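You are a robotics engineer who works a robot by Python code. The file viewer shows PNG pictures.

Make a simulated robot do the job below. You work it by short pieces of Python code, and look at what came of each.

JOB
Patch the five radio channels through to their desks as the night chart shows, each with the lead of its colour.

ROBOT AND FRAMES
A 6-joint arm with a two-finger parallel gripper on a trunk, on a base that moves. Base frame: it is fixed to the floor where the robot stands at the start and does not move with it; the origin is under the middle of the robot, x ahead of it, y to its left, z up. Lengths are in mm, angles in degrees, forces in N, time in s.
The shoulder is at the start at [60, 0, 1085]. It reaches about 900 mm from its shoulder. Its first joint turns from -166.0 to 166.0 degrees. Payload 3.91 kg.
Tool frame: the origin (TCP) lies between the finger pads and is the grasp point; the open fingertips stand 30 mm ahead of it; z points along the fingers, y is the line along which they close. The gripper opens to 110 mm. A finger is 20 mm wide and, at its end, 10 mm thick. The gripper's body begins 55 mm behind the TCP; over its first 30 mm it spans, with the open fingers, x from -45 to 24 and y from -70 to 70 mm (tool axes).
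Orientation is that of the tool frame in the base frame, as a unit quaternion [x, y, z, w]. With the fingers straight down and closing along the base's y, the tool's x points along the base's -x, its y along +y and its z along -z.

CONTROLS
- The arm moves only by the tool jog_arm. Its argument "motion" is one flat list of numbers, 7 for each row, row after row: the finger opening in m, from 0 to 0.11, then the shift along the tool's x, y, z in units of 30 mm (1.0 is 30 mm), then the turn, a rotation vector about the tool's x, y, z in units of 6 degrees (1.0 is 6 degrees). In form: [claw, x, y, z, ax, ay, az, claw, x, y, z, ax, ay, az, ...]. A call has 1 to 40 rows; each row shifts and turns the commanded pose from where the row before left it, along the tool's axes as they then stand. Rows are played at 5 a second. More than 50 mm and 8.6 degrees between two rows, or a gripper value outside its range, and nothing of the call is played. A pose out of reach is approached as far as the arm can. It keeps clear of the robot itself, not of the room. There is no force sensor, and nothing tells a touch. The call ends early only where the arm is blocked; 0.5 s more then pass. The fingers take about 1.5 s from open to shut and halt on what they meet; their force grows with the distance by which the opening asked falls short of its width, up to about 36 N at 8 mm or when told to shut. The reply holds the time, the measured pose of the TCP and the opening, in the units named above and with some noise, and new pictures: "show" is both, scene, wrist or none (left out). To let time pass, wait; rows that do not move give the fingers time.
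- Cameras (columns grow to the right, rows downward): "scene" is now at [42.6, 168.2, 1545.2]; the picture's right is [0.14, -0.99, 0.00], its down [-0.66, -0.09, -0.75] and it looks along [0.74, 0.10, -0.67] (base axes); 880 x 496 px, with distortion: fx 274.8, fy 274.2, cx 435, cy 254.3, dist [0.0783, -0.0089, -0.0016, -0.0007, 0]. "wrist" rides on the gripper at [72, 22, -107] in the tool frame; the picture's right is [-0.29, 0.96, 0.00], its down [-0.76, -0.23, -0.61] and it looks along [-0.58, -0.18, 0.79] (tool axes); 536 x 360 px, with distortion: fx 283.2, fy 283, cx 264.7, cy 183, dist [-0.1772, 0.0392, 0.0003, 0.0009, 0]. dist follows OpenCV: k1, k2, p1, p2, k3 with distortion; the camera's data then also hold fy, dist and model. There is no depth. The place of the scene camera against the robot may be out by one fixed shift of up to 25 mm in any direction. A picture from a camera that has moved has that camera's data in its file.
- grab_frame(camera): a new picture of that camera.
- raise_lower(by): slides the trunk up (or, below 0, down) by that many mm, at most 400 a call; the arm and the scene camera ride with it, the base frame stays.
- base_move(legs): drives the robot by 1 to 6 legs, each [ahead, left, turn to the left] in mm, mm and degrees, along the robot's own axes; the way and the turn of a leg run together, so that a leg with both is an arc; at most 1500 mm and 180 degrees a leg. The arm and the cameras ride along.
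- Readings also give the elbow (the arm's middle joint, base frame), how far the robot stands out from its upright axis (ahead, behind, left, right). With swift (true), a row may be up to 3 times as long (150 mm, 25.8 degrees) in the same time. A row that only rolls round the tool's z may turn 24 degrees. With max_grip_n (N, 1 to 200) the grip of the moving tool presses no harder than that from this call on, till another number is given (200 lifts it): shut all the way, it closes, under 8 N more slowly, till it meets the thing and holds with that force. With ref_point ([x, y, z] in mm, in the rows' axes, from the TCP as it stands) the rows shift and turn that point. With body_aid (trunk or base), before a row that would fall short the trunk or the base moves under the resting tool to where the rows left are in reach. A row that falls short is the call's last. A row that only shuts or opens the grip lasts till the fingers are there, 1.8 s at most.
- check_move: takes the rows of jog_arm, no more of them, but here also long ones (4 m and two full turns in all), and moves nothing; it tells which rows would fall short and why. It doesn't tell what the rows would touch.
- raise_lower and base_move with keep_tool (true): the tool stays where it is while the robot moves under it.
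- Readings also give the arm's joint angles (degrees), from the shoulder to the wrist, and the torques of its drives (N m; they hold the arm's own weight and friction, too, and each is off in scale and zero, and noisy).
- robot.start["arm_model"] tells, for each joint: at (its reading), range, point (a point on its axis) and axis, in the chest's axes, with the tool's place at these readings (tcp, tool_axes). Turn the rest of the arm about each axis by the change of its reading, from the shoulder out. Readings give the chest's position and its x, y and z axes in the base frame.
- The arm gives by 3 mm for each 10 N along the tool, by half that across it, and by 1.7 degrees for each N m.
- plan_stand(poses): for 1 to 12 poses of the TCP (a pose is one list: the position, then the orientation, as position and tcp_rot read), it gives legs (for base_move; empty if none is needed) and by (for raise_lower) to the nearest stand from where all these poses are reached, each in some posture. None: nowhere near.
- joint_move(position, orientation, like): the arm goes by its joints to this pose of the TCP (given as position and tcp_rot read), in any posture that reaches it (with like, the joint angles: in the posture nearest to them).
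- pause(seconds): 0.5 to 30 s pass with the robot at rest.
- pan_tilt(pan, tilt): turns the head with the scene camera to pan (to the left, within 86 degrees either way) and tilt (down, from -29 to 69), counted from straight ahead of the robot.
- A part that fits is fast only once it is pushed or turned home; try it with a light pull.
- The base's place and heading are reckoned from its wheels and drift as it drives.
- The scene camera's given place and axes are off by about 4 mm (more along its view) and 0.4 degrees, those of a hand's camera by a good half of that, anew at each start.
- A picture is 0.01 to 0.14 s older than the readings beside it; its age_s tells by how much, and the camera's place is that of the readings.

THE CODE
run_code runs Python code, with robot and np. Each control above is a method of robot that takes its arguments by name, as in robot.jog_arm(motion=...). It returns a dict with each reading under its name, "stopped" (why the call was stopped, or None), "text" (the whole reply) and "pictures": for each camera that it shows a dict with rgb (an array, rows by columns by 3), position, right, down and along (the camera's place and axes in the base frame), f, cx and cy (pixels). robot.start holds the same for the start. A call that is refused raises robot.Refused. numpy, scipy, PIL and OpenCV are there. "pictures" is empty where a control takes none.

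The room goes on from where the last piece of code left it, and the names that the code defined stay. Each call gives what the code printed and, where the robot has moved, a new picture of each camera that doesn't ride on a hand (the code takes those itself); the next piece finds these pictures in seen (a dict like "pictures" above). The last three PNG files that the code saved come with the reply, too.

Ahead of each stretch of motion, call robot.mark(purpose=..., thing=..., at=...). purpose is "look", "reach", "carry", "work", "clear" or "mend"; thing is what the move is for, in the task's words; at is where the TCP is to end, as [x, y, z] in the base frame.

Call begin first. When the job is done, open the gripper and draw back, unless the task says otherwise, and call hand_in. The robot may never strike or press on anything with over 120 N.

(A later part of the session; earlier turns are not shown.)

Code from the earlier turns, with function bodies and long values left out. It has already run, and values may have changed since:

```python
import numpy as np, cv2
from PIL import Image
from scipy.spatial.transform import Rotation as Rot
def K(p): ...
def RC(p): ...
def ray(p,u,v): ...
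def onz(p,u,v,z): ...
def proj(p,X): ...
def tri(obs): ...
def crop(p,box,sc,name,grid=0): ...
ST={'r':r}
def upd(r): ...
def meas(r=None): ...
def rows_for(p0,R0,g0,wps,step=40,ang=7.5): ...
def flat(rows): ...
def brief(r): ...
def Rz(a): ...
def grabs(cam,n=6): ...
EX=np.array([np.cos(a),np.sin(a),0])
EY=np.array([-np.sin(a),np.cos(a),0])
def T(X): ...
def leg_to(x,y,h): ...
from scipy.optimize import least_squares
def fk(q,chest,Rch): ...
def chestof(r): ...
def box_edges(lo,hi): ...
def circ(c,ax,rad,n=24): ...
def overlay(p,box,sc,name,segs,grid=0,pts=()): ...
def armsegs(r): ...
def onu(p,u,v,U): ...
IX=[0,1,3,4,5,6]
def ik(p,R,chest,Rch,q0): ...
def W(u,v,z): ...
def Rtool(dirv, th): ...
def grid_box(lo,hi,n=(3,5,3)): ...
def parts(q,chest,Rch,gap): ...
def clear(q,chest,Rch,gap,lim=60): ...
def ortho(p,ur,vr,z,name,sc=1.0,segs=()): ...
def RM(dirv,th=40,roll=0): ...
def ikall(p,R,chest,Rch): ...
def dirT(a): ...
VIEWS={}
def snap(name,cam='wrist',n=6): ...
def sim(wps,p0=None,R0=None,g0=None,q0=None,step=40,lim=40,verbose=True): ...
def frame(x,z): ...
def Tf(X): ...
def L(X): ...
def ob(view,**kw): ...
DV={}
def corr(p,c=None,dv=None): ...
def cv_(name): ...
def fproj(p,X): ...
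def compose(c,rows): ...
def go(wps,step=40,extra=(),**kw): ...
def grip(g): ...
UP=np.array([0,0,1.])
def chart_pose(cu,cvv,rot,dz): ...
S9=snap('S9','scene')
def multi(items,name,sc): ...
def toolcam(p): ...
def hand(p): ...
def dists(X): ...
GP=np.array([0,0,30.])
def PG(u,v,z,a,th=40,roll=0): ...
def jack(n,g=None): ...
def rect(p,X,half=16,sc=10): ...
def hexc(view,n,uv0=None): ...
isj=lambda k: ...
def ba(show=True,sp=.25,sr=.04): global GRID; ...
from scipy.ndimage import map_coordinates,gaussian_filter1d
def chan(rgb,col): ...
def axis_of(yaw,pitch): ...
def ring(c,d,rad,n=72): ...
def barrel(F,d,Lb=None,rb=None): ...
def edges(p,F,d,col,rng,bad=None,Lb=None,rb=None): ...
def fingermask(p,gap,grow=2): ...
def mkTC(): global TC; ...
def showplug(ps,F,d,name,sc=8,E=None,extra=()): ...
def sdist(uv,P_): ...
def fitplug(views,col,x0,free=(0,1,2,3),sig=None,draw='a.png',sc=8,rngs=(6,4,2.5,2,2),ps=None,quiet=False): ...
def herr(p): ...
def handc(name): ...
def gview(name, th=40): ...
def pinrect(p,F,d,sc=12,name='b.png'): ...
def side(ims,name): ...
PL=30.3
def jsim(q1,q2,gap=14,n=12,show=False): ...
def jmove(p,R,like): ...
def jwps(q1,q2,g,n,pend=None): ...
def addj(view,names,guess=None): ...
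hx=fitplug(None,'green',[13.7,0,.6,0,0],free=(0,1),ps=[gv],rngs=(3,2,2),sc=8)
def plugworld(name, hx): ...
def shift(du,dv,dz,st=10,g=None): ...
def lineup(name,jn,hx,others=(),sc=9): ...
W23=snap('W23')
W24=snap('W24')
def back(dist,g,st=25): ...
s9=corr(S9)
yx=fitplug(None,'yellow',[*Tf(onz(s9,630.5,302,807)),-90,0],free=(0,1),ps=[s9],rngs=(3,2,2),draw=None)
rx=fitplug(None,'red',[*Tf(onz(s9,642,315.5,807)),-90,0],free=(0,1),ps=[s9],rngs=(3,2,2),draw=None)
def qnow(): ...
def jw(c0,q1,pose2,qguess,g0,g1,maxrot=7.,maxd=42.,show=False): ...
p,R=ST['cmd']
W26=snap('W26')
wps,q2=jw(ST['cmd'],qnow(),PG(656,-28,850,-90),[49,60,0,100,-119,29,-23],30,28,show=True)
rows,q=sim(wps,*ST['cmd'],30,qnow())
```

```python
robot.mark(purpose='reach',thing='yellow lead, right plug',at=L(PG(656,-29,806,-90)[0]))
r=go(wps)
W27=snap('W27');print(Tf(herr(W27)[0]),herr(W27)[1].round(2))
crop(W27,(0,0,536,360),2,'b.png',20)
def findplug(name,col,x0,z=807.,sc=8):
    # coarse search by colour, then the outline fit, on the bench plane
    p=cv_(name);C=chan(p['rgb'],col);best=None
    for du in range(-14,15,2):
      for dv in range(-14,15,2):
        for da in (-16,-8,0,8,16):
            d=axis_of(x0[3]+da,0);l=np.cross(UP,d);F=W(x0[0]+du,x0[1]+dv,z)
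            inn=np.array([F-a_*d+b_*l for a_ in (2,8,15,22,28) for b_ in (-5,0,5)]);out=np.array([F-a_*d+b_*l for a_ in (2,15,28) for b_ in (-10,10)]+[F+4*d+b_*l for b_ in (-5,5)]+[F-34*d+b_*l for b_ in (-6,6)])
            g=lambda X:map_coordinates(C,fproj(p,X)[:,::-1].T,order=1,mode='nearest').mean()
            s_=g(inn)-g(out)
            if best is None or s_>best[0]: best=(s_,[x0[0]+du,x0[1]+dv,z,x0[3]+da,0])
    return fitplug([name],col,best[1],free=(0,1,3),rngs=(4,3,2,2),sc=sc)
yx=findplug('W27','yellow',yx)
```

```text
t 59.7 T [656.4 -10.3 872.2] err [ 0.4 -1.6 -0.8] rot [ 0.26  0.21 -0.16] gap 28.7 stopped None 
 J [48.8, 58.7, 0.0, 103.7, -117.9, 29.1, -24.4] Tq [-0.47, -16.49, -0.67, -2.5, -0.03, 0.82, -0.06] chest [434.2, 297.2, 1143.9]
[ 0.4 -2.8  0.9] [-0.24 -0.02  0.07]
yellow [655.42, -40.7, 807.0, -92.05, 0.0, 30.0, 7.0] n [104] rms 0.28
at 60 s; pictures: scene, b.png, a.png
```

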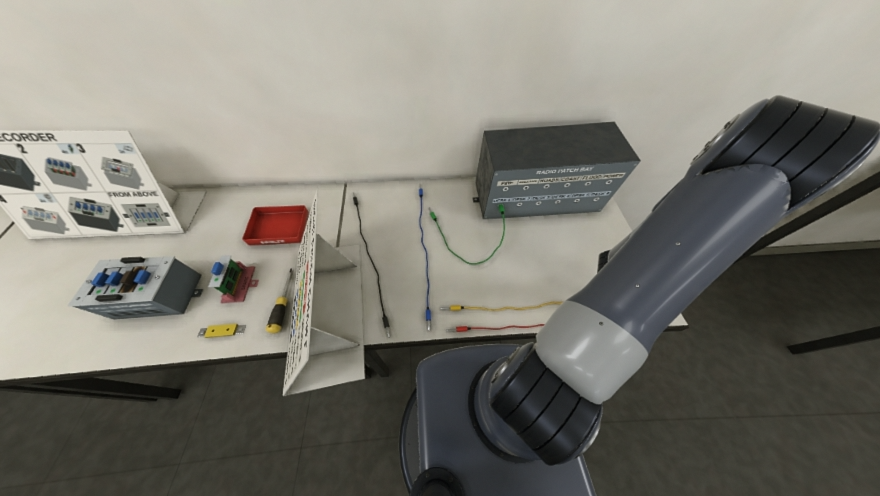

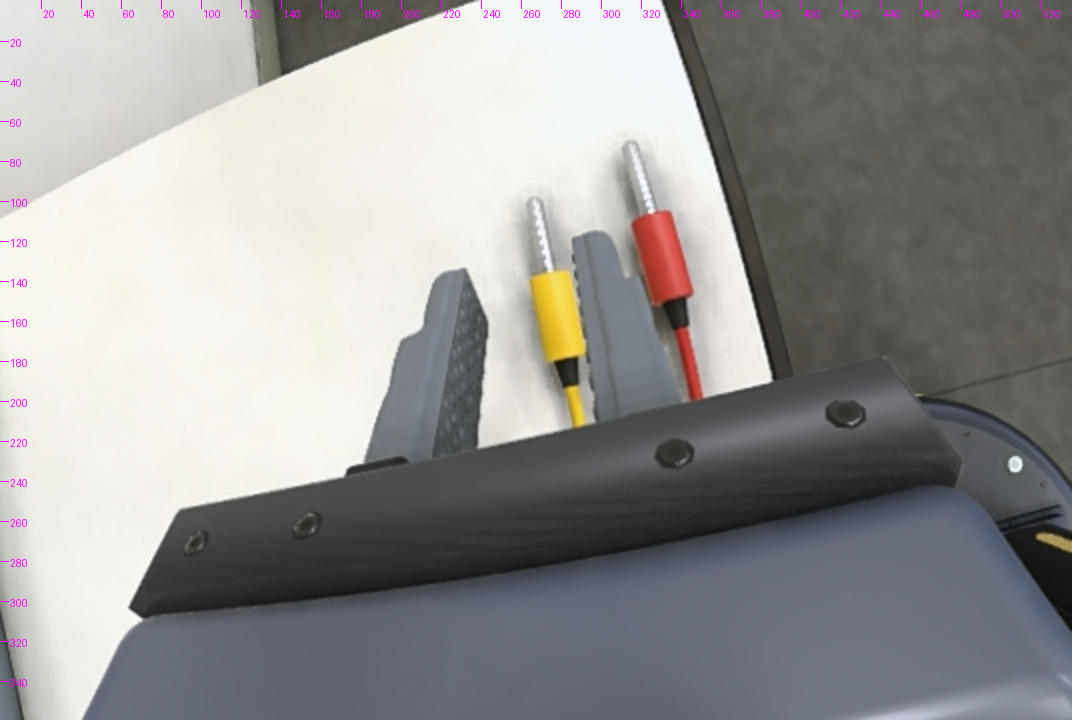

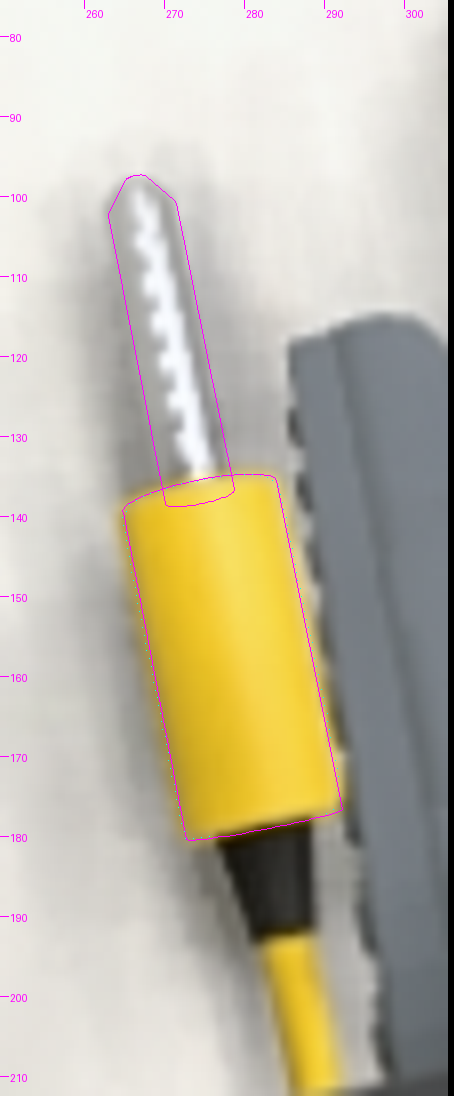

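```python
def handerr(name):
    return .5*(herr(VIEWS[name])[0]+meas()[0]-ST['cmd'][0])
def pick(name,px,col,s=13.5,g=28,z=805.6):
    e=handerr(name);e[2]=0;d=axis_of(px[3],0);G=Tf(W(*px[:3])-s*d);p,R=PG(G[0],G[1],z,px[3]);p=p-e
    r=go([(p+16*UP,R,g,16),(p+4*UP,R,g,12),(p,R,g,4),(p,R,g)],extra=grip(0))
    n=name+'g';snap(n);h=hand(VIEWS[n]);print('G',Tf(h[0]+h[1].apply(GP)),'wanted',G)
    return seat(n,col)
def seat(n,col,x0=(13.5,0.5,.6,0,0)):
    gv=gview(n);hx=fitplug(None,col,list(x0),free=(0,1),ps=[gv],rngs=(7,4,2,2),draw=None)
    showplug([gv],W(*hx[:3]),axis_of(*hx[3:5]),'a.png',7);side([Image.open('a.png').copy(),pinrect(gv,W(*hx[:3]),axis_of(0,0))],'a.png');return hx
hx=pick('W27',yx,'yellow')
```

```text
t 61.4 T [655.8  -7.2 828.9] err [-0.4 -1.4  0.3] rot [ 0.16  0.16 -0.24] gap 13.5 stopped None 
 J [47.8, 65.9, 0.0, 100.7, -120.6, 31.9, -17.9] Tq [0.66, -16.97, -0.63, -1.18, 0.08, 0.67, -0.07] chest [434.3, 297.3, 1143.9]
G [655.8 -26.6 807.2] wanted [655.9 -27.2 807. ]
yellow [13.79, 0.65, 0.6, 0.0, 0.0, 30.0, 7.0] n [39] rms 0.21
at 61 s; pictures: scene, a.png
```

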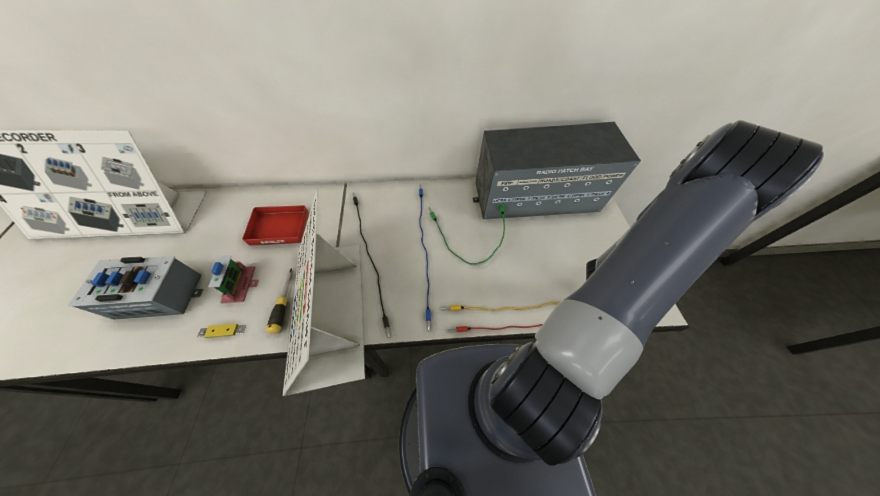

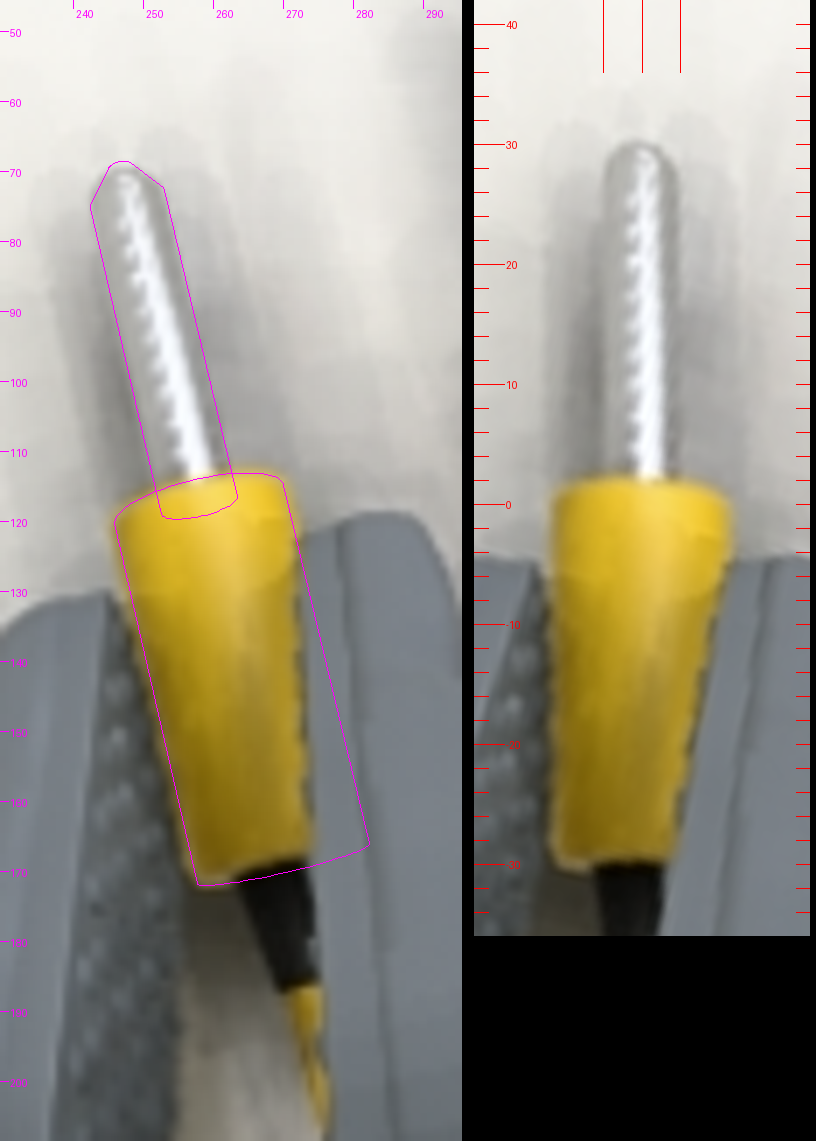

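```python
def Gfor(jn,hx,gap,dz=0):
    J=Tf(jack(jn));return PG(J[0]-gap-PL-hx[0],J[1]-hx[1],J[2]-hx[2]+dz,0.1)
p,R=ST['cmd'];c1=(p+W(8,0,55),R)
w2,q2=jw(c1,qnow(),Gfor('L6',hx,40,15),[46,75,0,50,-136,-42,-74],0,0,show=True)
e0=W(0,-1.8,0)
pz=Gfor('L6',hx,5);wps=[(*c1,0,25)]+w2+[(pz[0]-e0-10*EX,pz[1],0,18),(pz[0]-e0,pz[1],0,6)]
rows,q=sim(wps,*ST['cmd'],14,qnow());print(robot.check_move(motion=flat(rows))['text'])
sim([(*Gfor('L6',hx,-30),14,5)],*pz,14,q);
```

```text
joint path [  47.   57.  103. -109.   29.  -29.] [  52.   69.   62. -123.  -37.  -95.] 15
   [663.5 -25.  860.6] tip [661.9 -69.  860.6]
   [694.3 -31.9 852.6] tip [698.4 -75.7 850.5]
   [724.4 -37.7 847.3] tip [734.3 -80.4 843.6]
   [753.5 -42.5 844.4] tip [769.2 -83.3 839.6]
   [781.2 -46.1 843.8] tip [802.6 -84.1 838.4]
   [807.2 -48.7 845.2] tip [834.  -83.1 839.7]
   [831.2 -50.2 848.5] tip [862.9 -80.3 843.4]
   [853.  -50.8 853.4] tip [889.  -75.7 849. ]
   [872.5 -50.4 859.7] tip [911.9 -69.6 856.2]
   [889.4 -49.2 867.1] tip [931.3 -62.3 864.7]
   [903.7 -47.3 875.4] tip [947.2 -53.9 874.2]
   [915.2 -44.9 884.4] tip [959.2 -44.8 884.4]
{'fing-table': 38}
rows 22 maxstep 4.4 err 0.0 end [  49.   73.   55. -125.  -36.  -89.] min [  47.   57.   55. -125.  -37.  -95.] max [  52.   73.  103. -109.   32.  -18.] {'fing-table': 18}
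every row is in reach
rows 7 maxstep 1.4 err 0.0 end [  47.   76.   47. -131.  -37.  -81.] min [  47.   73.   47. -131.  -37.  -89.] max [  49.   76.   55. -125.  -36.  -81.] {'fing-bay': 6, 'cam-bay': 23}
at 61 s; pictures: scene
```

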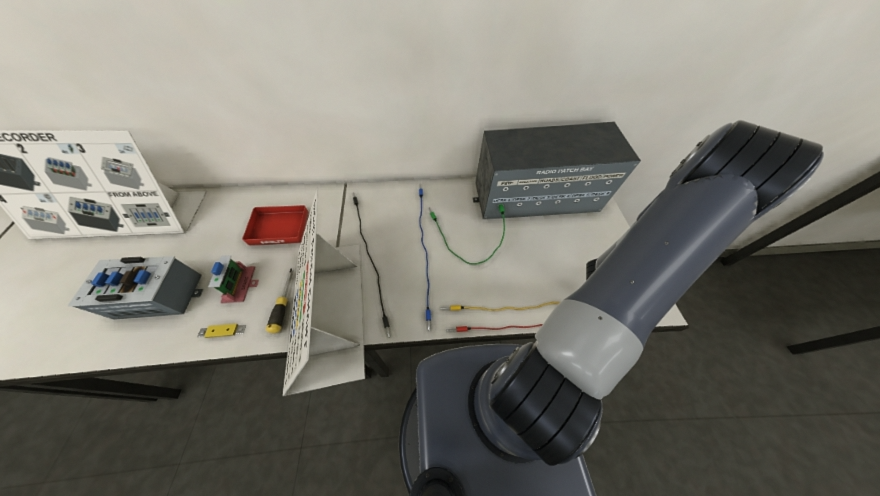

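```python
robot.mark(purpose='carry',thing='yellow lead to DESK 6',at=L(Gfor('L6',hx,-30)[0]))
r=go(wps)
W28=snap('W28')
hx=seat('W28','yellow',hx[:5])
o=lineup('W28','L6',hx,['L5']);print(Tf(meas()[0]-hand(W28)[0]))
crop(W28,(0,0,536,360),2,'b.png',20)
```

```text
t 66.3 T [931.1 -45.  891.5] err [ 0.2 -1.9 -0.9] rot [ 0.08  0.04 -0.06] gap 13.5 stopped None 
 J [49.3, 73.2, 0.0, 54.5, -125.6, -36.4, -89.4] Tq [0.36, -22.67, -0.6, -6.85, 0.38, -0.09, 0.02] chest [434.5, 296.8, 1143.9]
yellow [13.58, 0.61, 0.6, 0.0, 0.0, 30.0, 7.0] n [38] rms 0.18
by pose: tip-jack [-6.6 -0.5  0.4] axis [100.    0.2   0. ]
  L6 [242.83  61.98] 232 seen-minus-model [ 0.   1.1 -1.7]
  L5 [148.78  94.68] 233 seen-minus-model [-0.   2.1 -1.6]
[ 1.6  0.5 -1.3]
at 66 s; pictures: scene, a.png, b.png
```

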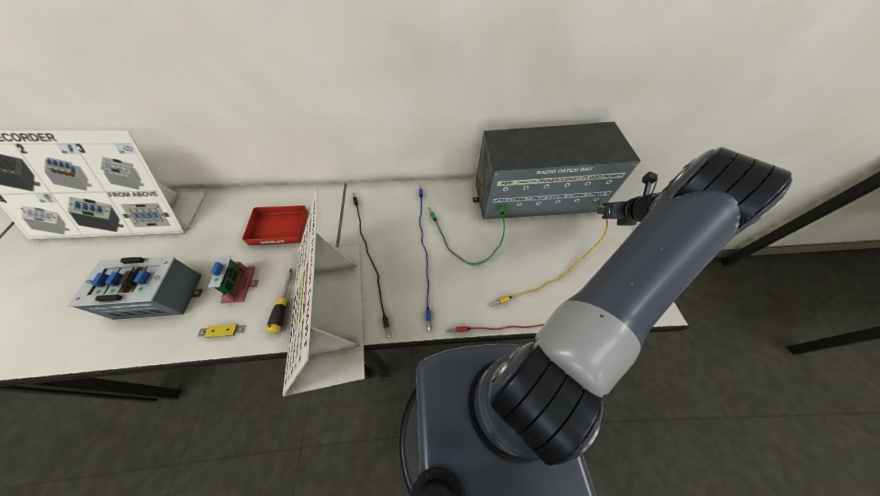

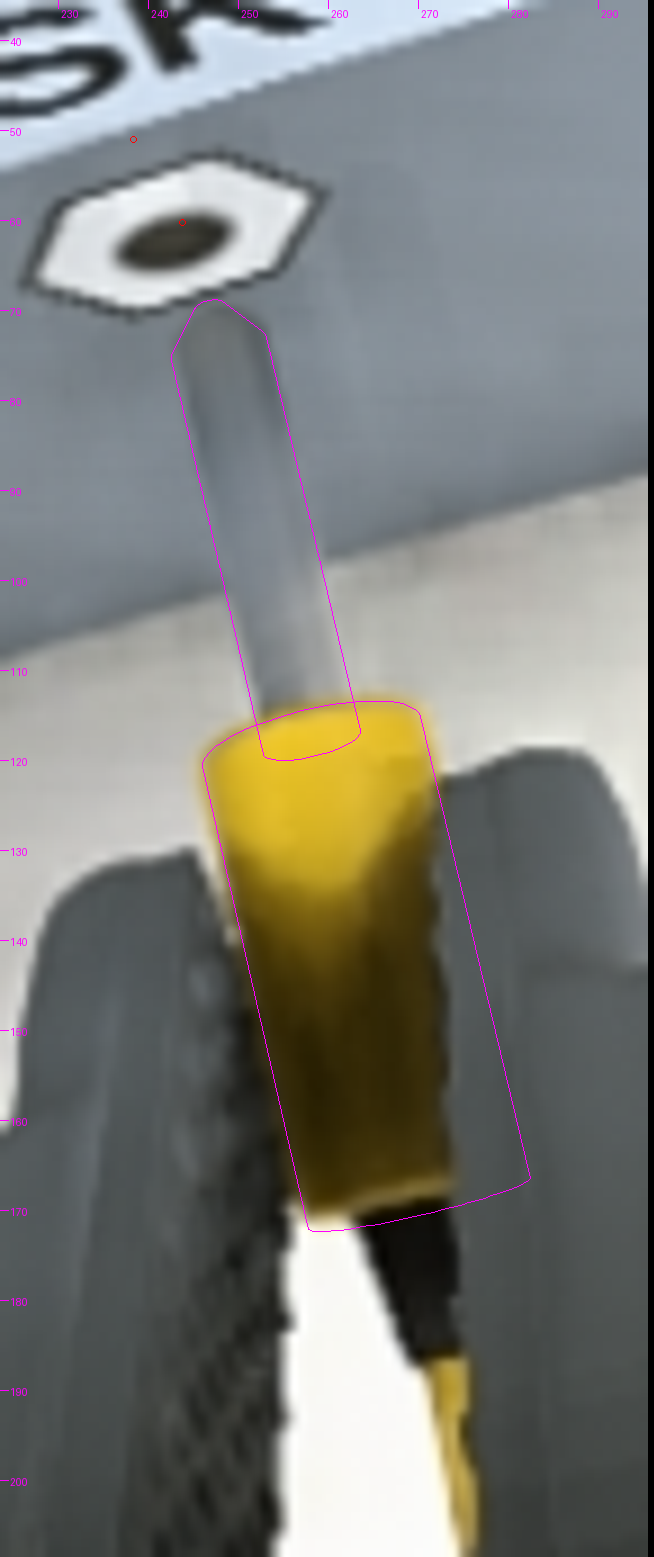

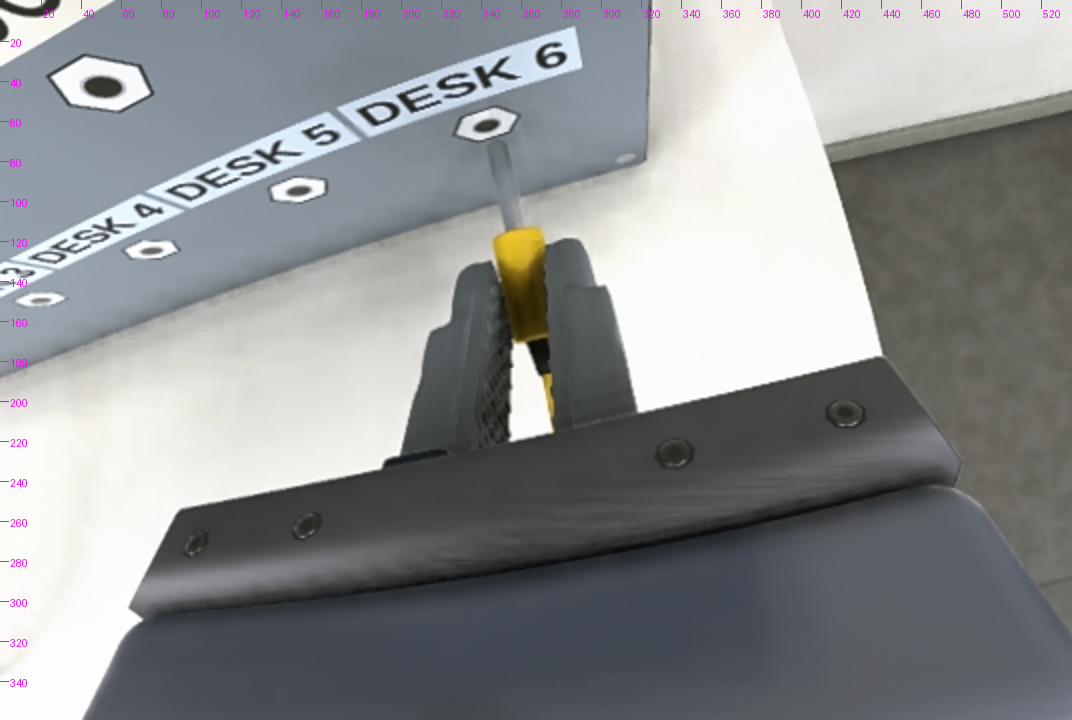

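```python
ALLJ=[r_+str(k) for r_ in 'LU' for k in range(1,7)];USED=['L1']
def locate(name,skip=(),verbose=True):
    DV.pop(name,None);p=cv_(name);obs=[]
    H,Wd=p['rgb'].shape[:2];bad=fingermask(p,p['r']['finger_gap'],4)
    for n in ALLJ:
        if n in USED or n in skip: continue
        X=jack(n);c_=RC(p)@(X-p['position'])
        if c_[2]<20 or np.hypot(c_[0],c_[1])/c_[2]>1.35: continue
        cs=fproj(p,ring(X,EX,11,12))
        if cs.min()<1 or cs[:,0].max()>Wd-2 or cs[:,1].max()>H-2 or bad[cs[:,1].astype(int),cs[:,0].astype(int)].any(): continue
        try:
            c,ar,im=hexc(name,n);c,ar,im=hexc(name,n,c)
        except Exception: continue
        if 200<ar<262: obs.append((n,c,ar))
    def f(x):
        q=corr(VIEWS[name],None,x);return np.r_[((fproj(q,[jack(n) for n,_,_ in obs])-[c for _,c,_ in obs])/.25).ravel(),x/[1.5,1.5,1.5,.12,.12,.12]]
    s_=least_squares(f,np.zeros(6),loss='soft_l1',f_scale=2);DV[name]=s_.x;sd=np.sqrt(np.diag(np.linalg.inv(s_.jac.T@s_.jac)))
    if verbose: print(name,[(n,round(a_)) for n,_,a_ in obs],'dv',s_.x.round(2),'sd',sd[:3].round(2),'res',np.abs(s_.fun[:-6]).max().round(1)*.25)
    VIEWS[name]['jobs']=obs;return obs
def tipoff(name,jn,hx):
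    F,d=plugworld(name,hx);t=F+PL*d-jack(jn);return Tf(t),np.array([t@EX,t@EY,t[2]])
USED=[]
ghx=np.array([13.78,.55,.6,0,0])
for n,sk in (('W17',()),('W18',()),('W19',('L1',)),('W20',('L1',)),('W21',('L1',)),('W22',('L1',)),('W24',('L1',))):
    locate(n,sk);print('   ',tipoff(n,'L1',ghx)[0])
USED=['L1']
locate('W26');locate('W28');print(tipoff('W28','L6',hx)[0])
```

```text
W17 [('L1', 222), ('L2', 226)] dv [-0.42 -0.13 -0.4   0.01 -0.01 -0.  ] sd [0.43 0.49 0.61] res 0.025
    [-30.   -2.1  17. ]
W18 [('L1', 223), ('L2', 222)] dv [ 0.51  0.17 -0.23 -0.    0.01 -0.  ] sd [0.38 0.4  0.49] res 0.025
    [-4.   0.8 -1.6]
W19 [('L2', 224), ('L3', 223)] dv [ 0.4   0.12  0.72 -0.01  0.01 -0.03] sd [0.4  0.44 0.56] res 0.075
    [-1.7 -0.6  1.4]
W20 [('L2', 222), ('L3', 221)] dv [ 0.11  0.19  0.39 -0.01  0.   -0.02] sd [0.39 0.42 0.55] res 0.05
    [ 7.3  0.1 -0.2]
W21 [('L2', 218), ('L3', 222), ('U1', 224)] dv [ 1.42  0.35  0.54 -0.03 -0.    0.02] sd [0.26 0.24 0.32] res 0.075
    [27.7  0.  -0.4]
W22 [('L2', 219), ('L3', 221), ('U1', 223)] dv [ 0.36  0.66  0.72 -0.03 -0.   -0.01] sd [0.26 0.24 0.33] res 0.075
    [30.3  0.  -0.3]
W24 [('L2', 218), ('L3', 221), ('U1', 220)] dv [-0.24  1.02  0.56 -0.    0.01 -0.05] sd [0.26 0.23 0.33] res 0.075
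    [30.4 -0.1 -0.5]
W26 [('L2', 230), ('L3', 229), ('L4', 227), ('U1', 231)] dv [ 1.21 -0.45  0.77 -0.01 -0.   -0.  ] sd [0.35 0.34 0.42] res 0.075
W28 [('L3', 232), ('L4', 236), ('L5', 231), ('L6', 232), ('U5', 241)] dv [ 0.62 -1.49  0.64 -0.03 -0.01 -0.03] sd [0.25 0.27 0.23] res 0.1
[-5.3 -1.2 -0.3]
at 66 s; pictures: none, as the robot has not moved
```

```python
CNT=[30]
def look(skip=(),verbose=False):
    CNT[0]+=1;n='W%d'%CNT[0];snap(n,n=4);locate(n,skip,verbose);return n
def quick(n,col,hx):
    return fitplug(None,col,hx[:5],free=(0,1),ps=[gview(n)],rngs=(3,2),draw=None,quiet=True)
def insert(name,jn,col,hx):
    t=tipoff(name,jn,hx)[1];cv,cz=-t[1],-(t[2]+.3)
    robot.mark(purpose='work',thing='%s plug into %s'%(col,JN[jn]),at=L(ST['cmd'][0]+(PL-t[0])*EX))
    go([shift(-t[0]-1.5,cv,cz,2.5),shift(-t[0]+6,cv,cz,2.5)])
    n=look((jn,));h2=quick(n,col,hx);t=tipoff(n,jn,h2);print('entered',t[0],'seat',h2[:2].round(2))
    if t[1][0]<4 or abs(h2[0]-hx[0])>1 or np.abs(t[1][1:]).max()>1.6:
        lineup(n,jn,h2);print('NOT ENTERED');return False
    return home(n,jn,col,hx)
def home(n,jn,col,hx,over=7.5):
    t=tipoff(n,jn,hx)[1];rest=PL-t[0];c0=ST['cmd']
    go([shift(rest-4,0,0,6),shift(rest+over,0,0,2.5)])
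    n1=look((jn,));h2=quick(n1,col,hx);t1=tipoff(n1,jn,h2);lag=(ST['cmd'][0]-meas()[0])@EX;print('pressed',t1[0],'seat',h2[:2].round(2),'lag',round(lag,1))
    if t1[1][0]<29.7:
        crop(VIEWS[n1],(200,70,330,200),8,'a.png',10);print('NOT HOME');return False
    robot.mark(purpose='work',thing='light pull on the %s plug in %s'%(col,JN[jn]),at=L(meas()[0]))
    go([shift(-lag-2,0,0,3.5)])
    n2=look((jn,));h2=quick(n2,col,hx);t2=tipoff(n2,jn,h2);print('pulled',t2[0],'seat',h2[:2].round(2),'lag',round((ST['cmd'][0]-meas()[0])@EX,1))
    multi([(VIEWS[n1],(220,85,300,145)),(VIEWS[n2],(220,85,300,145))],'a.png',9)
    if t2[1][0]>29.6: USED.append(jn);return True
    return False
JN=dict(U1='FIRE',U2='AMBULANCE',U3='ROADS',U5='FLOOD',U6='POWER',**{'L%d'%k:'DESK %d'%k for k in range(1,7)})
ok=insert('W28','L6','yellow',hx);print(ok)
```

```text
t 67.7 T [942.2 -43.6 892.6] err [-0.  -1.8  0.2] rot [-0.03  0.06 -0.1 ] gap 13.5 stopped None 
 J [48.4, 74.0, 0.0, 52.4, -126.9, -36.5, -87.0] Tq [-0.22, -23.25, -0.73, -6.5, 0.55, 0.09, -0.07] chest [434.6, 296.8, 1143.9]
entered [ 6.5  0.2 -0.1] seat [13.64  0.6 ]
t 69.7 T [967.  -44.3 891.5] err [-6.5 -2.4 -0.9] rot [ 0.14 -0.44 -0.05] gap 13.5 stopped None 
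 J [46.5, 76.5, 0.0, 46.3, -131.9, -37.8, -79.9] Tq [-8.27, -25.96, -0.72, -12.23, 2.02, 0.71, 0.05] chest [434.0, 297.6, 1144.9]
pressed [30.3  0.3 -0.3] seat [13.52  0.6 ] lag 6.5
t 70.5 T [966.9 -44.  891.1] err [ 1.8 -2.1 -1.3] rot [-0.24 -0.15  0.07] gap 13.5 stopped None 
 J [46.7, 76.1, 0.0, 47.4, -130.4, -37.0, -81.4] Tq [-1.16, -24.19, -0.64, -6.33, 0.56, -0.49, -0.06] chest [433.6, 297.7, 1144.6]
pulled [30.1  0.1 -0.1] seat [13.53  0.6 ] lag -1.8
True
at 71 s; pictures: scene, a.png
```

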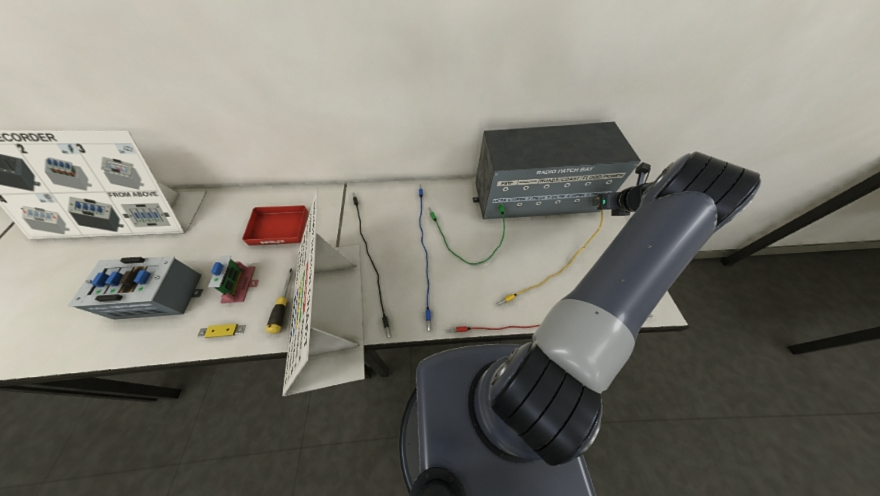

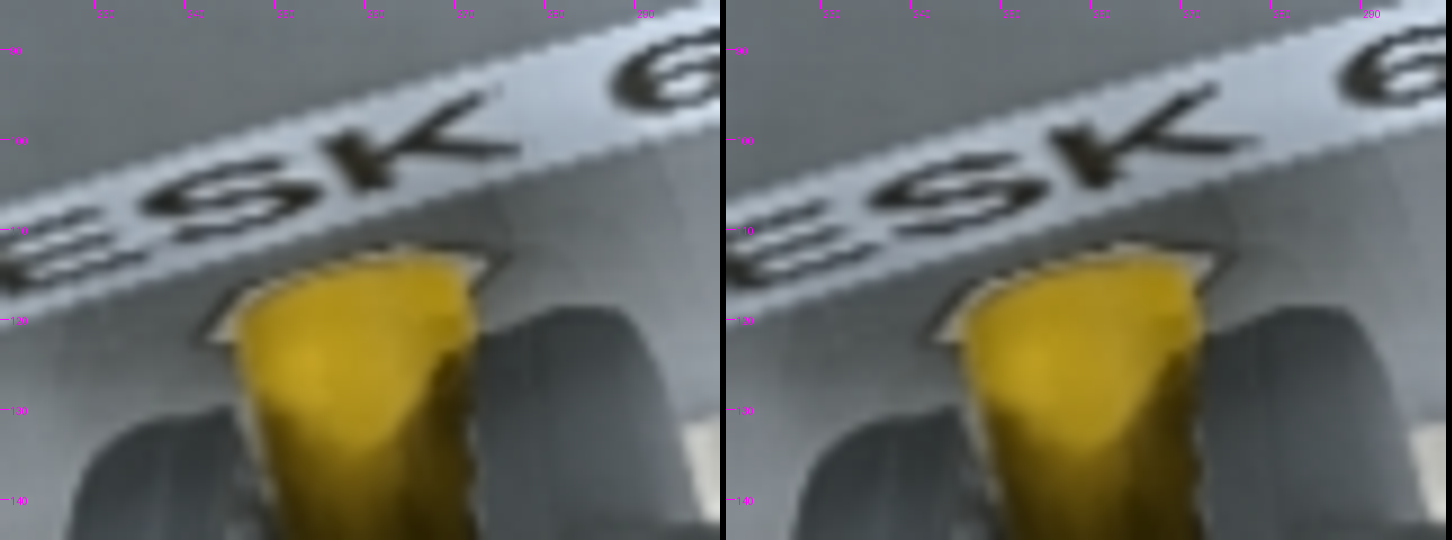

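```python
def release(jn,col,up=55,bk=30):
    p,R=ST['cmd'];robot.mark(purpose='clear',thing='%s plug in %s'%(col,JN[jn]),at=L(p+W(-bk,0,up)))
    return go([(p+1.5*EX,R,30),(p+1.5*EX,R,30),(p+1.5*EX,R,30),(p+W(-bk,0,up),R,30,22)])
rx=fitplug(['W27'],'red',rx,free=(0,1,3),rngs=(6,4,2,2),draw=None)
release('L6','yellow',65,35)
n=look();crop(VIEWS[n],(120,0,420,260),3,'b.png',10)
wps,q2=jw(ST['cmd'],qnow(),PG(rx[0],rx[1]+13,855,rx[3]),[52,60,0,100,-119,29,-23],30,28,show=True)
rows,q=sim(wps,*ST['cmd'],30,qnow());print(robot.check_move(motion=flat(rows))['text'])
```

```text
red [615.72, -51.72, 807.0, -89.05, 0.0, 30.0, 7.0] n [105] rms 0.41
t 72.3 T [929.2 -44.8 956.9] err [-0.8 -3.  -0.5] rot [ 0.14 -0.05 -0.28] gap 29.6 stopped None 
 J [49.3, 65.7, 0.0, 56.8, -131.0, -39.7, -82.9] Tq [0.16, -21.85, -0.66, -7.29, 0.42, 0.03, 0.02] chest [435.3, 297.2, 1144.2]
joint path [  49.   65.   58. -130.  -39.  -83.] [  55.   57.  108. -130.   29.  -18.] 15
   [949.3 -41.8 934.4] tip [993.3 -41.8 934.4]
   [927.5 -50.2 916.9] tip [970.9 -57.  915.5]
   [903.  -57.  900.7] tip [944.9 -70.4 897.9]
   [876.2 -62.2 886.1] tip [915.4 -81.7 882.2]
   [847.3 -65.5 873.4] tip [883.  -90.7 868.6]
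   [816.6 -67.1 862.9] tip [848.2 -97.3 857.5]
   [784.5 -66.7 854.8] tip [ 811.3 -101.2  849.2]
   [751.3 -64.6 849.2] tip [ 773.  -102.5  843.9]
   [717.5 -60.6 846.4] tip [ 733.8 -101.2  841.7]
   [683.3 -54.9 846.4] tip [694.3 -97.4 842.8]
   [649.3 -47.6 849.2] tip [655.  -91.1 847.3]
   [615.7 -38.7 855. ] tip [616.5 -82.7 855. ]
{'fing-bay': 41, 'fing-table': 41}
rows 15 maxstep 4.5 err 0.0 end [  55.   57.  108. -130.   29.  -18.] min [  49.   57.   58. -130.  -39.  -83.] max [  55.   65.  108. -130.   29.  -18.] {}
every row is in reach
at 72 s; pictures: scene, b.png
```

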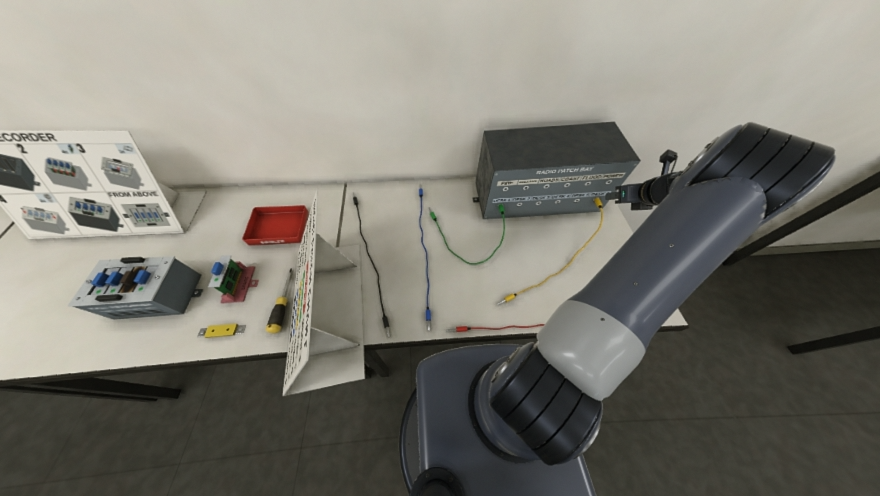

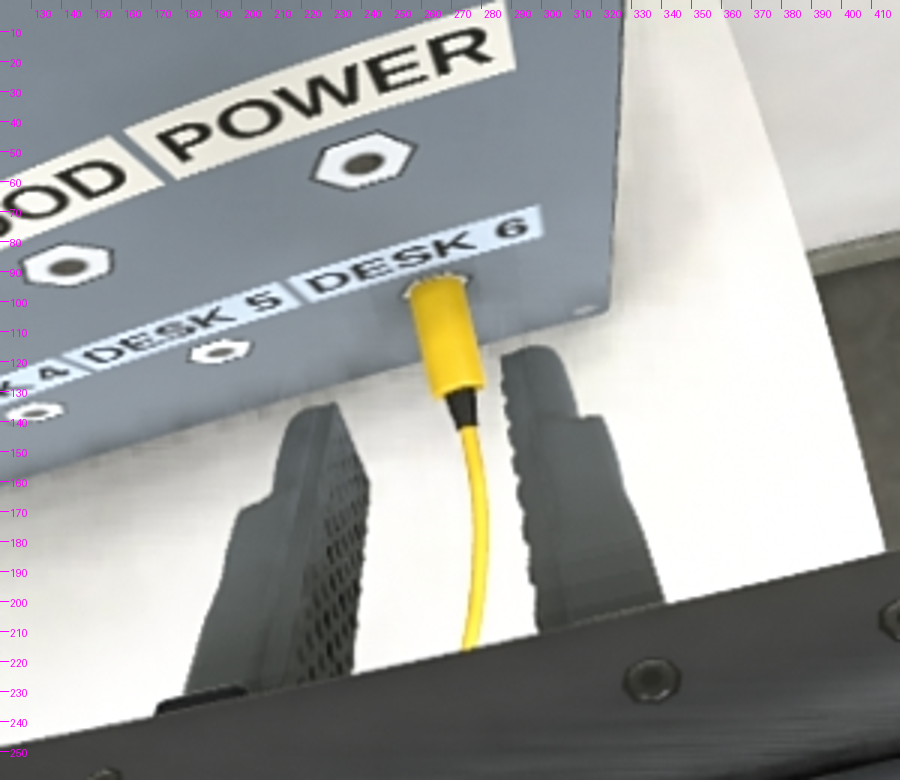

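```python
robot.mark(purpose='reach',thing='red lead, right plug',at=L(PG(rx[0],rx[1]+13.5,806,rx[3])[0]))
r=go(wps)
snap('WR1');rx2=findplug('WR1','red',rx);Image.open('a.png').save('b.png')
assert np.hypot(*(rx2[:2]-rx[:2]))<4
hx=pick('WR1',rx2,'red')
```

```text
t 75.7 T [617.3 -20.7 877.6] err [ 1.9 -1.2 -0.4] rot [ 0.18  0.03 -0.02] gap 28.5 stopped None 
 J [55.2, 57.1, 0.0, 107.3, -130.0, 28.4, -18.6] Tq [-0.44, -16.4, -0.7, -1.97, 0.0, 0.88, -0.06] chest [435.2, 297.4, 1144.2]
red [617.0, -51.9, 807.0, -89.53, 0.0, 30.0, 7.0] n [89] rms 0.25
t 77.7 T [615.1 -18.2 829.2] err [ 0.  -1.6  0.6] rot [-0.08  0.15  0.02] gap 13.5 stopped None 
 J [54.7, 65.5, 0.0, 104.6, -135.7, 32.5, -10.8] Tq [-0.53, -15.9, -0.55, -1.7, -0.06, 0.11, -0.02] chest [434.9, 297.7, 1144.2]
G [613.9 -36.8 808.2] wanted [616.9 -38.4 807. ]
red [13.21, 0.97, 0.6, 0.0, 0.0, 30.0, 7.0] n [37] rms 0.22
at 78 s; pictures: scene, b.png, a.png
```

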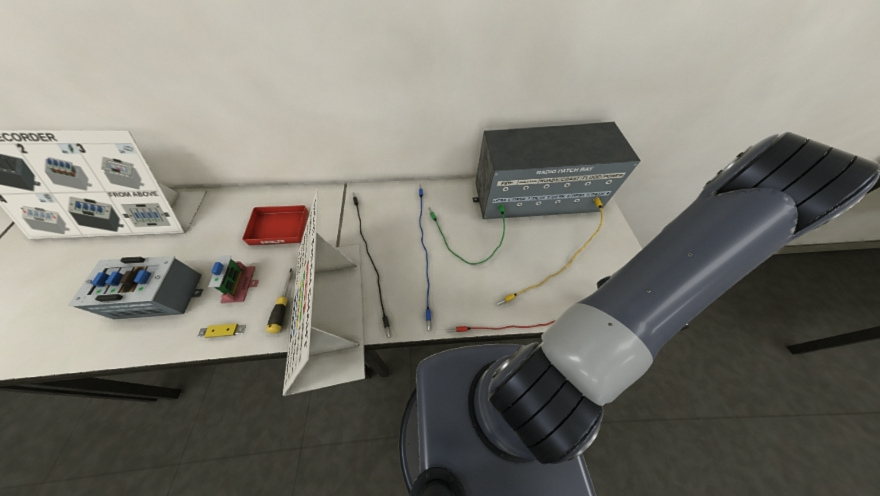

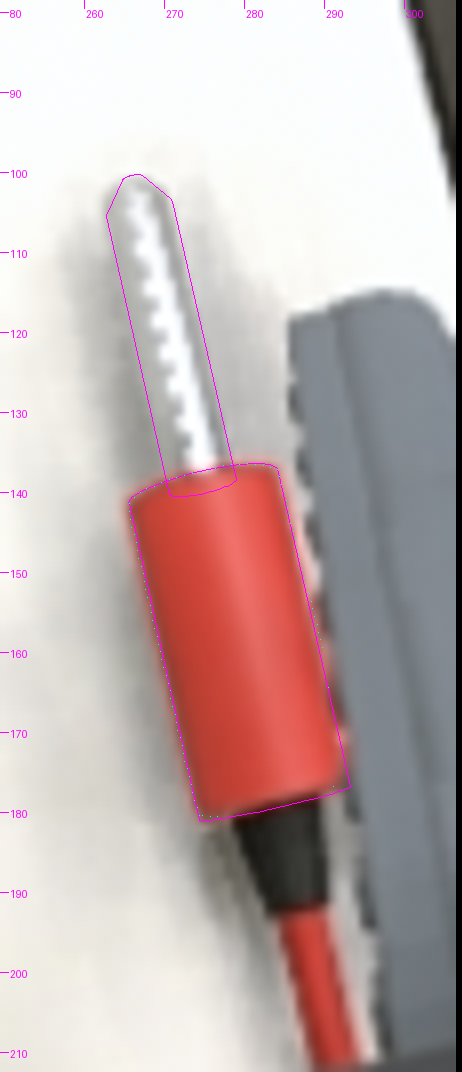

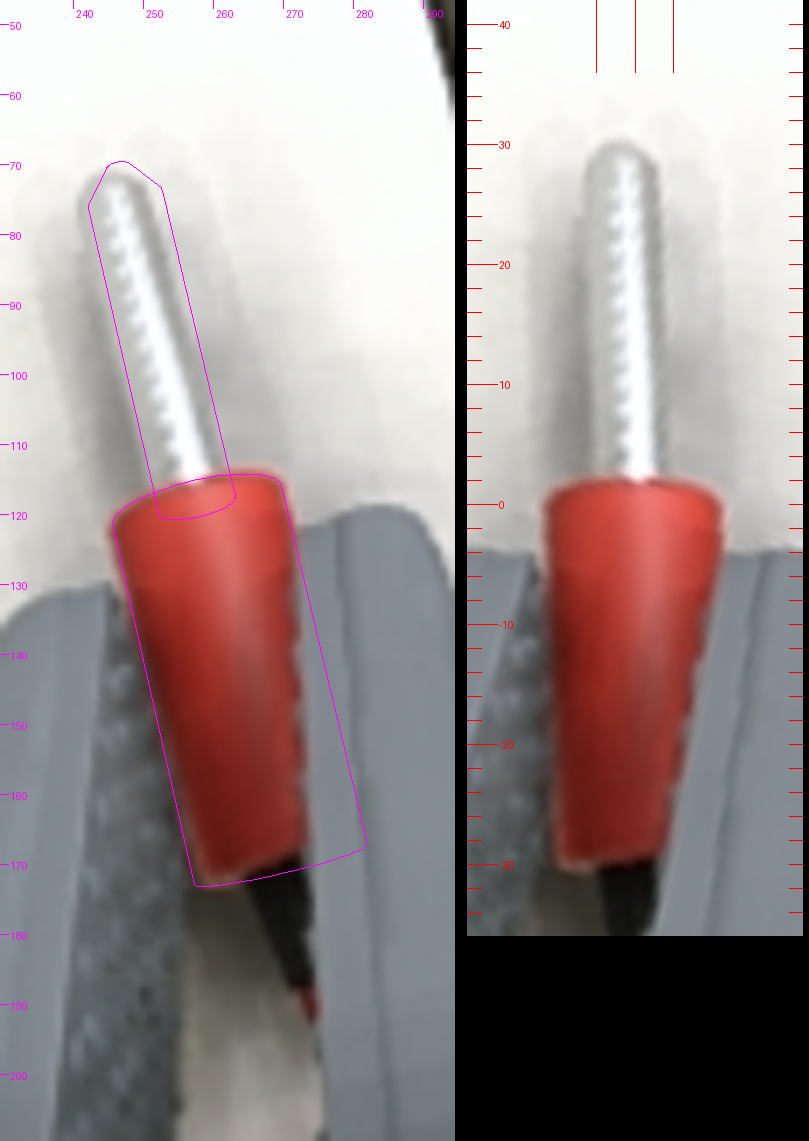

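```python
def pinlat(n,hx,a0=17,a1=26):
    gv=gview(n);a_=np.arange(a0,a1,.25);b_=np.arange(-8,8.01,.05)
    P_=W(hx[0],0,hx[2])+a_[:,None,None]*EX+b_[None,:,None]*EY;uv=fproj(gv,P_.reshape(-1,3))
    G_=map_coordinates(gv['rgb'].astype(float).mean(2),uv[:,::-1].T,order=1).reshape(len(a_),len(b_))
    g=np.abs(gaussian_filter1d(G_,4,axis=1,order=1)).mean(0)*20;k=int(3.1/.05);sc_=np.sqrt(g[:-2*k]*g[2*k:]);bb=b_[k:-k];m=np.abs(bb-hx[1])<2.2
    return float(bb[m][np.argmax(sc_[m])])
print(pinlat('WR1g',hx),pinlat('W27g',[13.79,.65,.6]),pinlat('W28',[13.58,.61,.6]),pinlat('W17',ghx),pinlat('W18',ghx))
def carry_plan(jn,hx,qg,lift=W(10,0,80),mid=(55,45),show=True,gap=6):
    p,R=ST['cmd'];c1=(p+lift,R)
    w2,q2=jw(c1,qnow(),Gfor(jn,hx,*mid),qg,0,0,show=show)
    pz=Gfor(jn,hx,gap);wps=[(*c1,0,28)]+w2+[(pz[0]-e0+W(-14,0,6),pz[1],0,26),(pz[0]-e0,pz[1],0,7)]
    rows,q=sim(wps,*ST['cmd'],14,qnow());print(robot.check_move(motion=flat(rows))['text'])
    sim([(*Gfor(jn,hx,-30),14,5)],*pz,14,q);return wps
wps=carry_plan('L4',hx,[38,62,0,75,-110,-25,-100])
```

```text
3.1499999999999595 2.2499999999999645 0.44999999999997087 0.34999999999996945 0.44999999999997087
joint path [  53.   52.  109. -121.   27.  -27.] [  43.   55.   88. -102.  -26. -112.] 15
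   [625.2 -36.  885.6] tip [625.6 -80.  885.6]
   [648.1 -29.8 878.8] tip [653.6 -73.4 876.3]
   [672.  -22.7 873.6] tip [682.9 -65.1 868.9]
   [696.7 -14.6 870.1] tip [713.1 -54.9 863.6]
   [722.1  -5.6 868.6] tip [743.8 -43.  860.7]
   [748.    4.4 868.9] tip [774.8 -29.4 860.4]
   [774.1  15.4 871.3] tip [805.7 -14.  862.7]
   [800.3  27.2 875.8] tip [836.1   2.9 867.7]
   [826.3  39.9 882.3] tip [865.5  21.1 875.5]
   [851.8  53.3 891. ] tip [893.6  40.7 885.9]
   [876.6  67.6 901.7] tip [920.1  61.2 899. ]
   [900.5  82.5 914.4] tip [944.5  82.6 914.4]
{}
rows 24 maxstep 6.7 err 0.0 end [  39.   64.   78. -101.  -24. -109.] min [  39.   52.   78. -136.  -26. -112.] max [ 55.  66. 109. -99.  33. -10.] {'fing-table': 26}
every row is in reach
rows 8 maxstep 1.7 err 0.0 end [  37.   66.   71. -110.  -24.  -98.] min [  37.   64.   71. -110.  -24. -109.] max [  39.   66.   78. -101.  -24.  -98.] {'fing-bay': 5, 'cam-bay': 23}
at 78 s; pictures: scene
```

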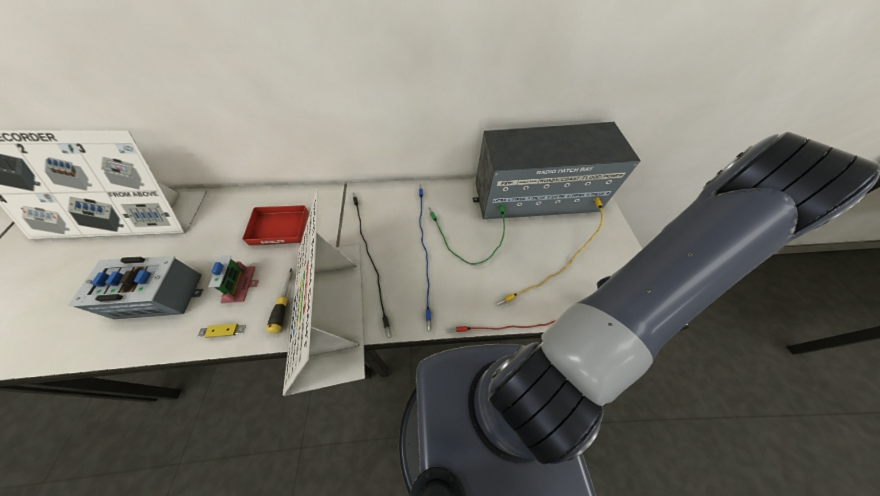

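```python
wps=carry_plan('L4',hx,[38,62,0,75,-110,-25,-100],lift=W(75,-5,85),show=False)
wps=[shift(5,0,20,0,0)[:3]+(20,)]+wps
robot.mark(purpose='carry',thing='red lead to DESK 4',at=L(Gfor('L4',hx,-30)[0]))
r=go(wps)
def precheck(jn,col,hx):
    n=look(verbose=True);h=quick(n,col,hx);y=pinlat(n,h);h=h.copy()
    h[3]=np.degrees(np.arctan2(y+.12-h[1],21.5))*.8
    print('seat',h[:4].round(2),'pinlat',round(y,2),'tip-jack',tipoff(n,jn,h)[0])
    F,d=plugworld(n,h);showplug([cv_(n)],F,d,'a.png',7,extra=[jack(jn)]);side([Image.open('a.png').copy(),pinrect(gview(n),W(*h[:3]),axis_of(h[3],0))],'a.png')
    crop(VIEWS[n],(0,0,536,360),2,'b.png',20);return n,h
n,hx=precheck('L4','red',hx)
```

```text
joint path [ 46.  54. 100. -99.  27. -43.] [  43.   55.   88. -102.  -26. -112.] 14
{}
rows 25 maxstep 8.4 err 0.0 end [  39.   64.   78. -101.  -24. -109.] min [  39.   54.   78. -136.  -26. -112.] max [ 55.  66. 105. -99.  33. -10.] {'fing-table': 17}
every row is in reach
rows 8 maxstep 1.7 err 0.0 end [  37.   66.   71. -110.  -24.  -98.] min [  37.   64.   71. -110.  -24. -109.] max [  39.   66.   78. -101.  -24.  -98.] {'fing-bay': 5, 'cam-bay': 23}
t 83.4 T [931.2  82.6 891.4] err [ 1.  -1.7 -1. ] rot [ 0.11  0.05 -0.17] gap 13.2 stopped None 
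 J [39.5, 63.8, 0.0, 77.7, -101.9, -24.5, -108.9] Tq [0.21, -20.85, -0.64, -4.98, 0.39, -0.3, -0.05] chest [435.7, 297.3, 1144.2]
W35 [('L2', 219), ('L3', 220), ('L4', 224), ('L5', 223), ('U3', 231)] dv [ 0.87  0.27  0.48 -0.06 -0.04  0.01] sd [0.31 0.25 0.18] res 0.075
seat [13.05  1.04  0.6   1.35] pinlat 1.55 tip-jack [-5.9  1.   0.6]
at 83 s; pictures: scene, a.png, b.png
```

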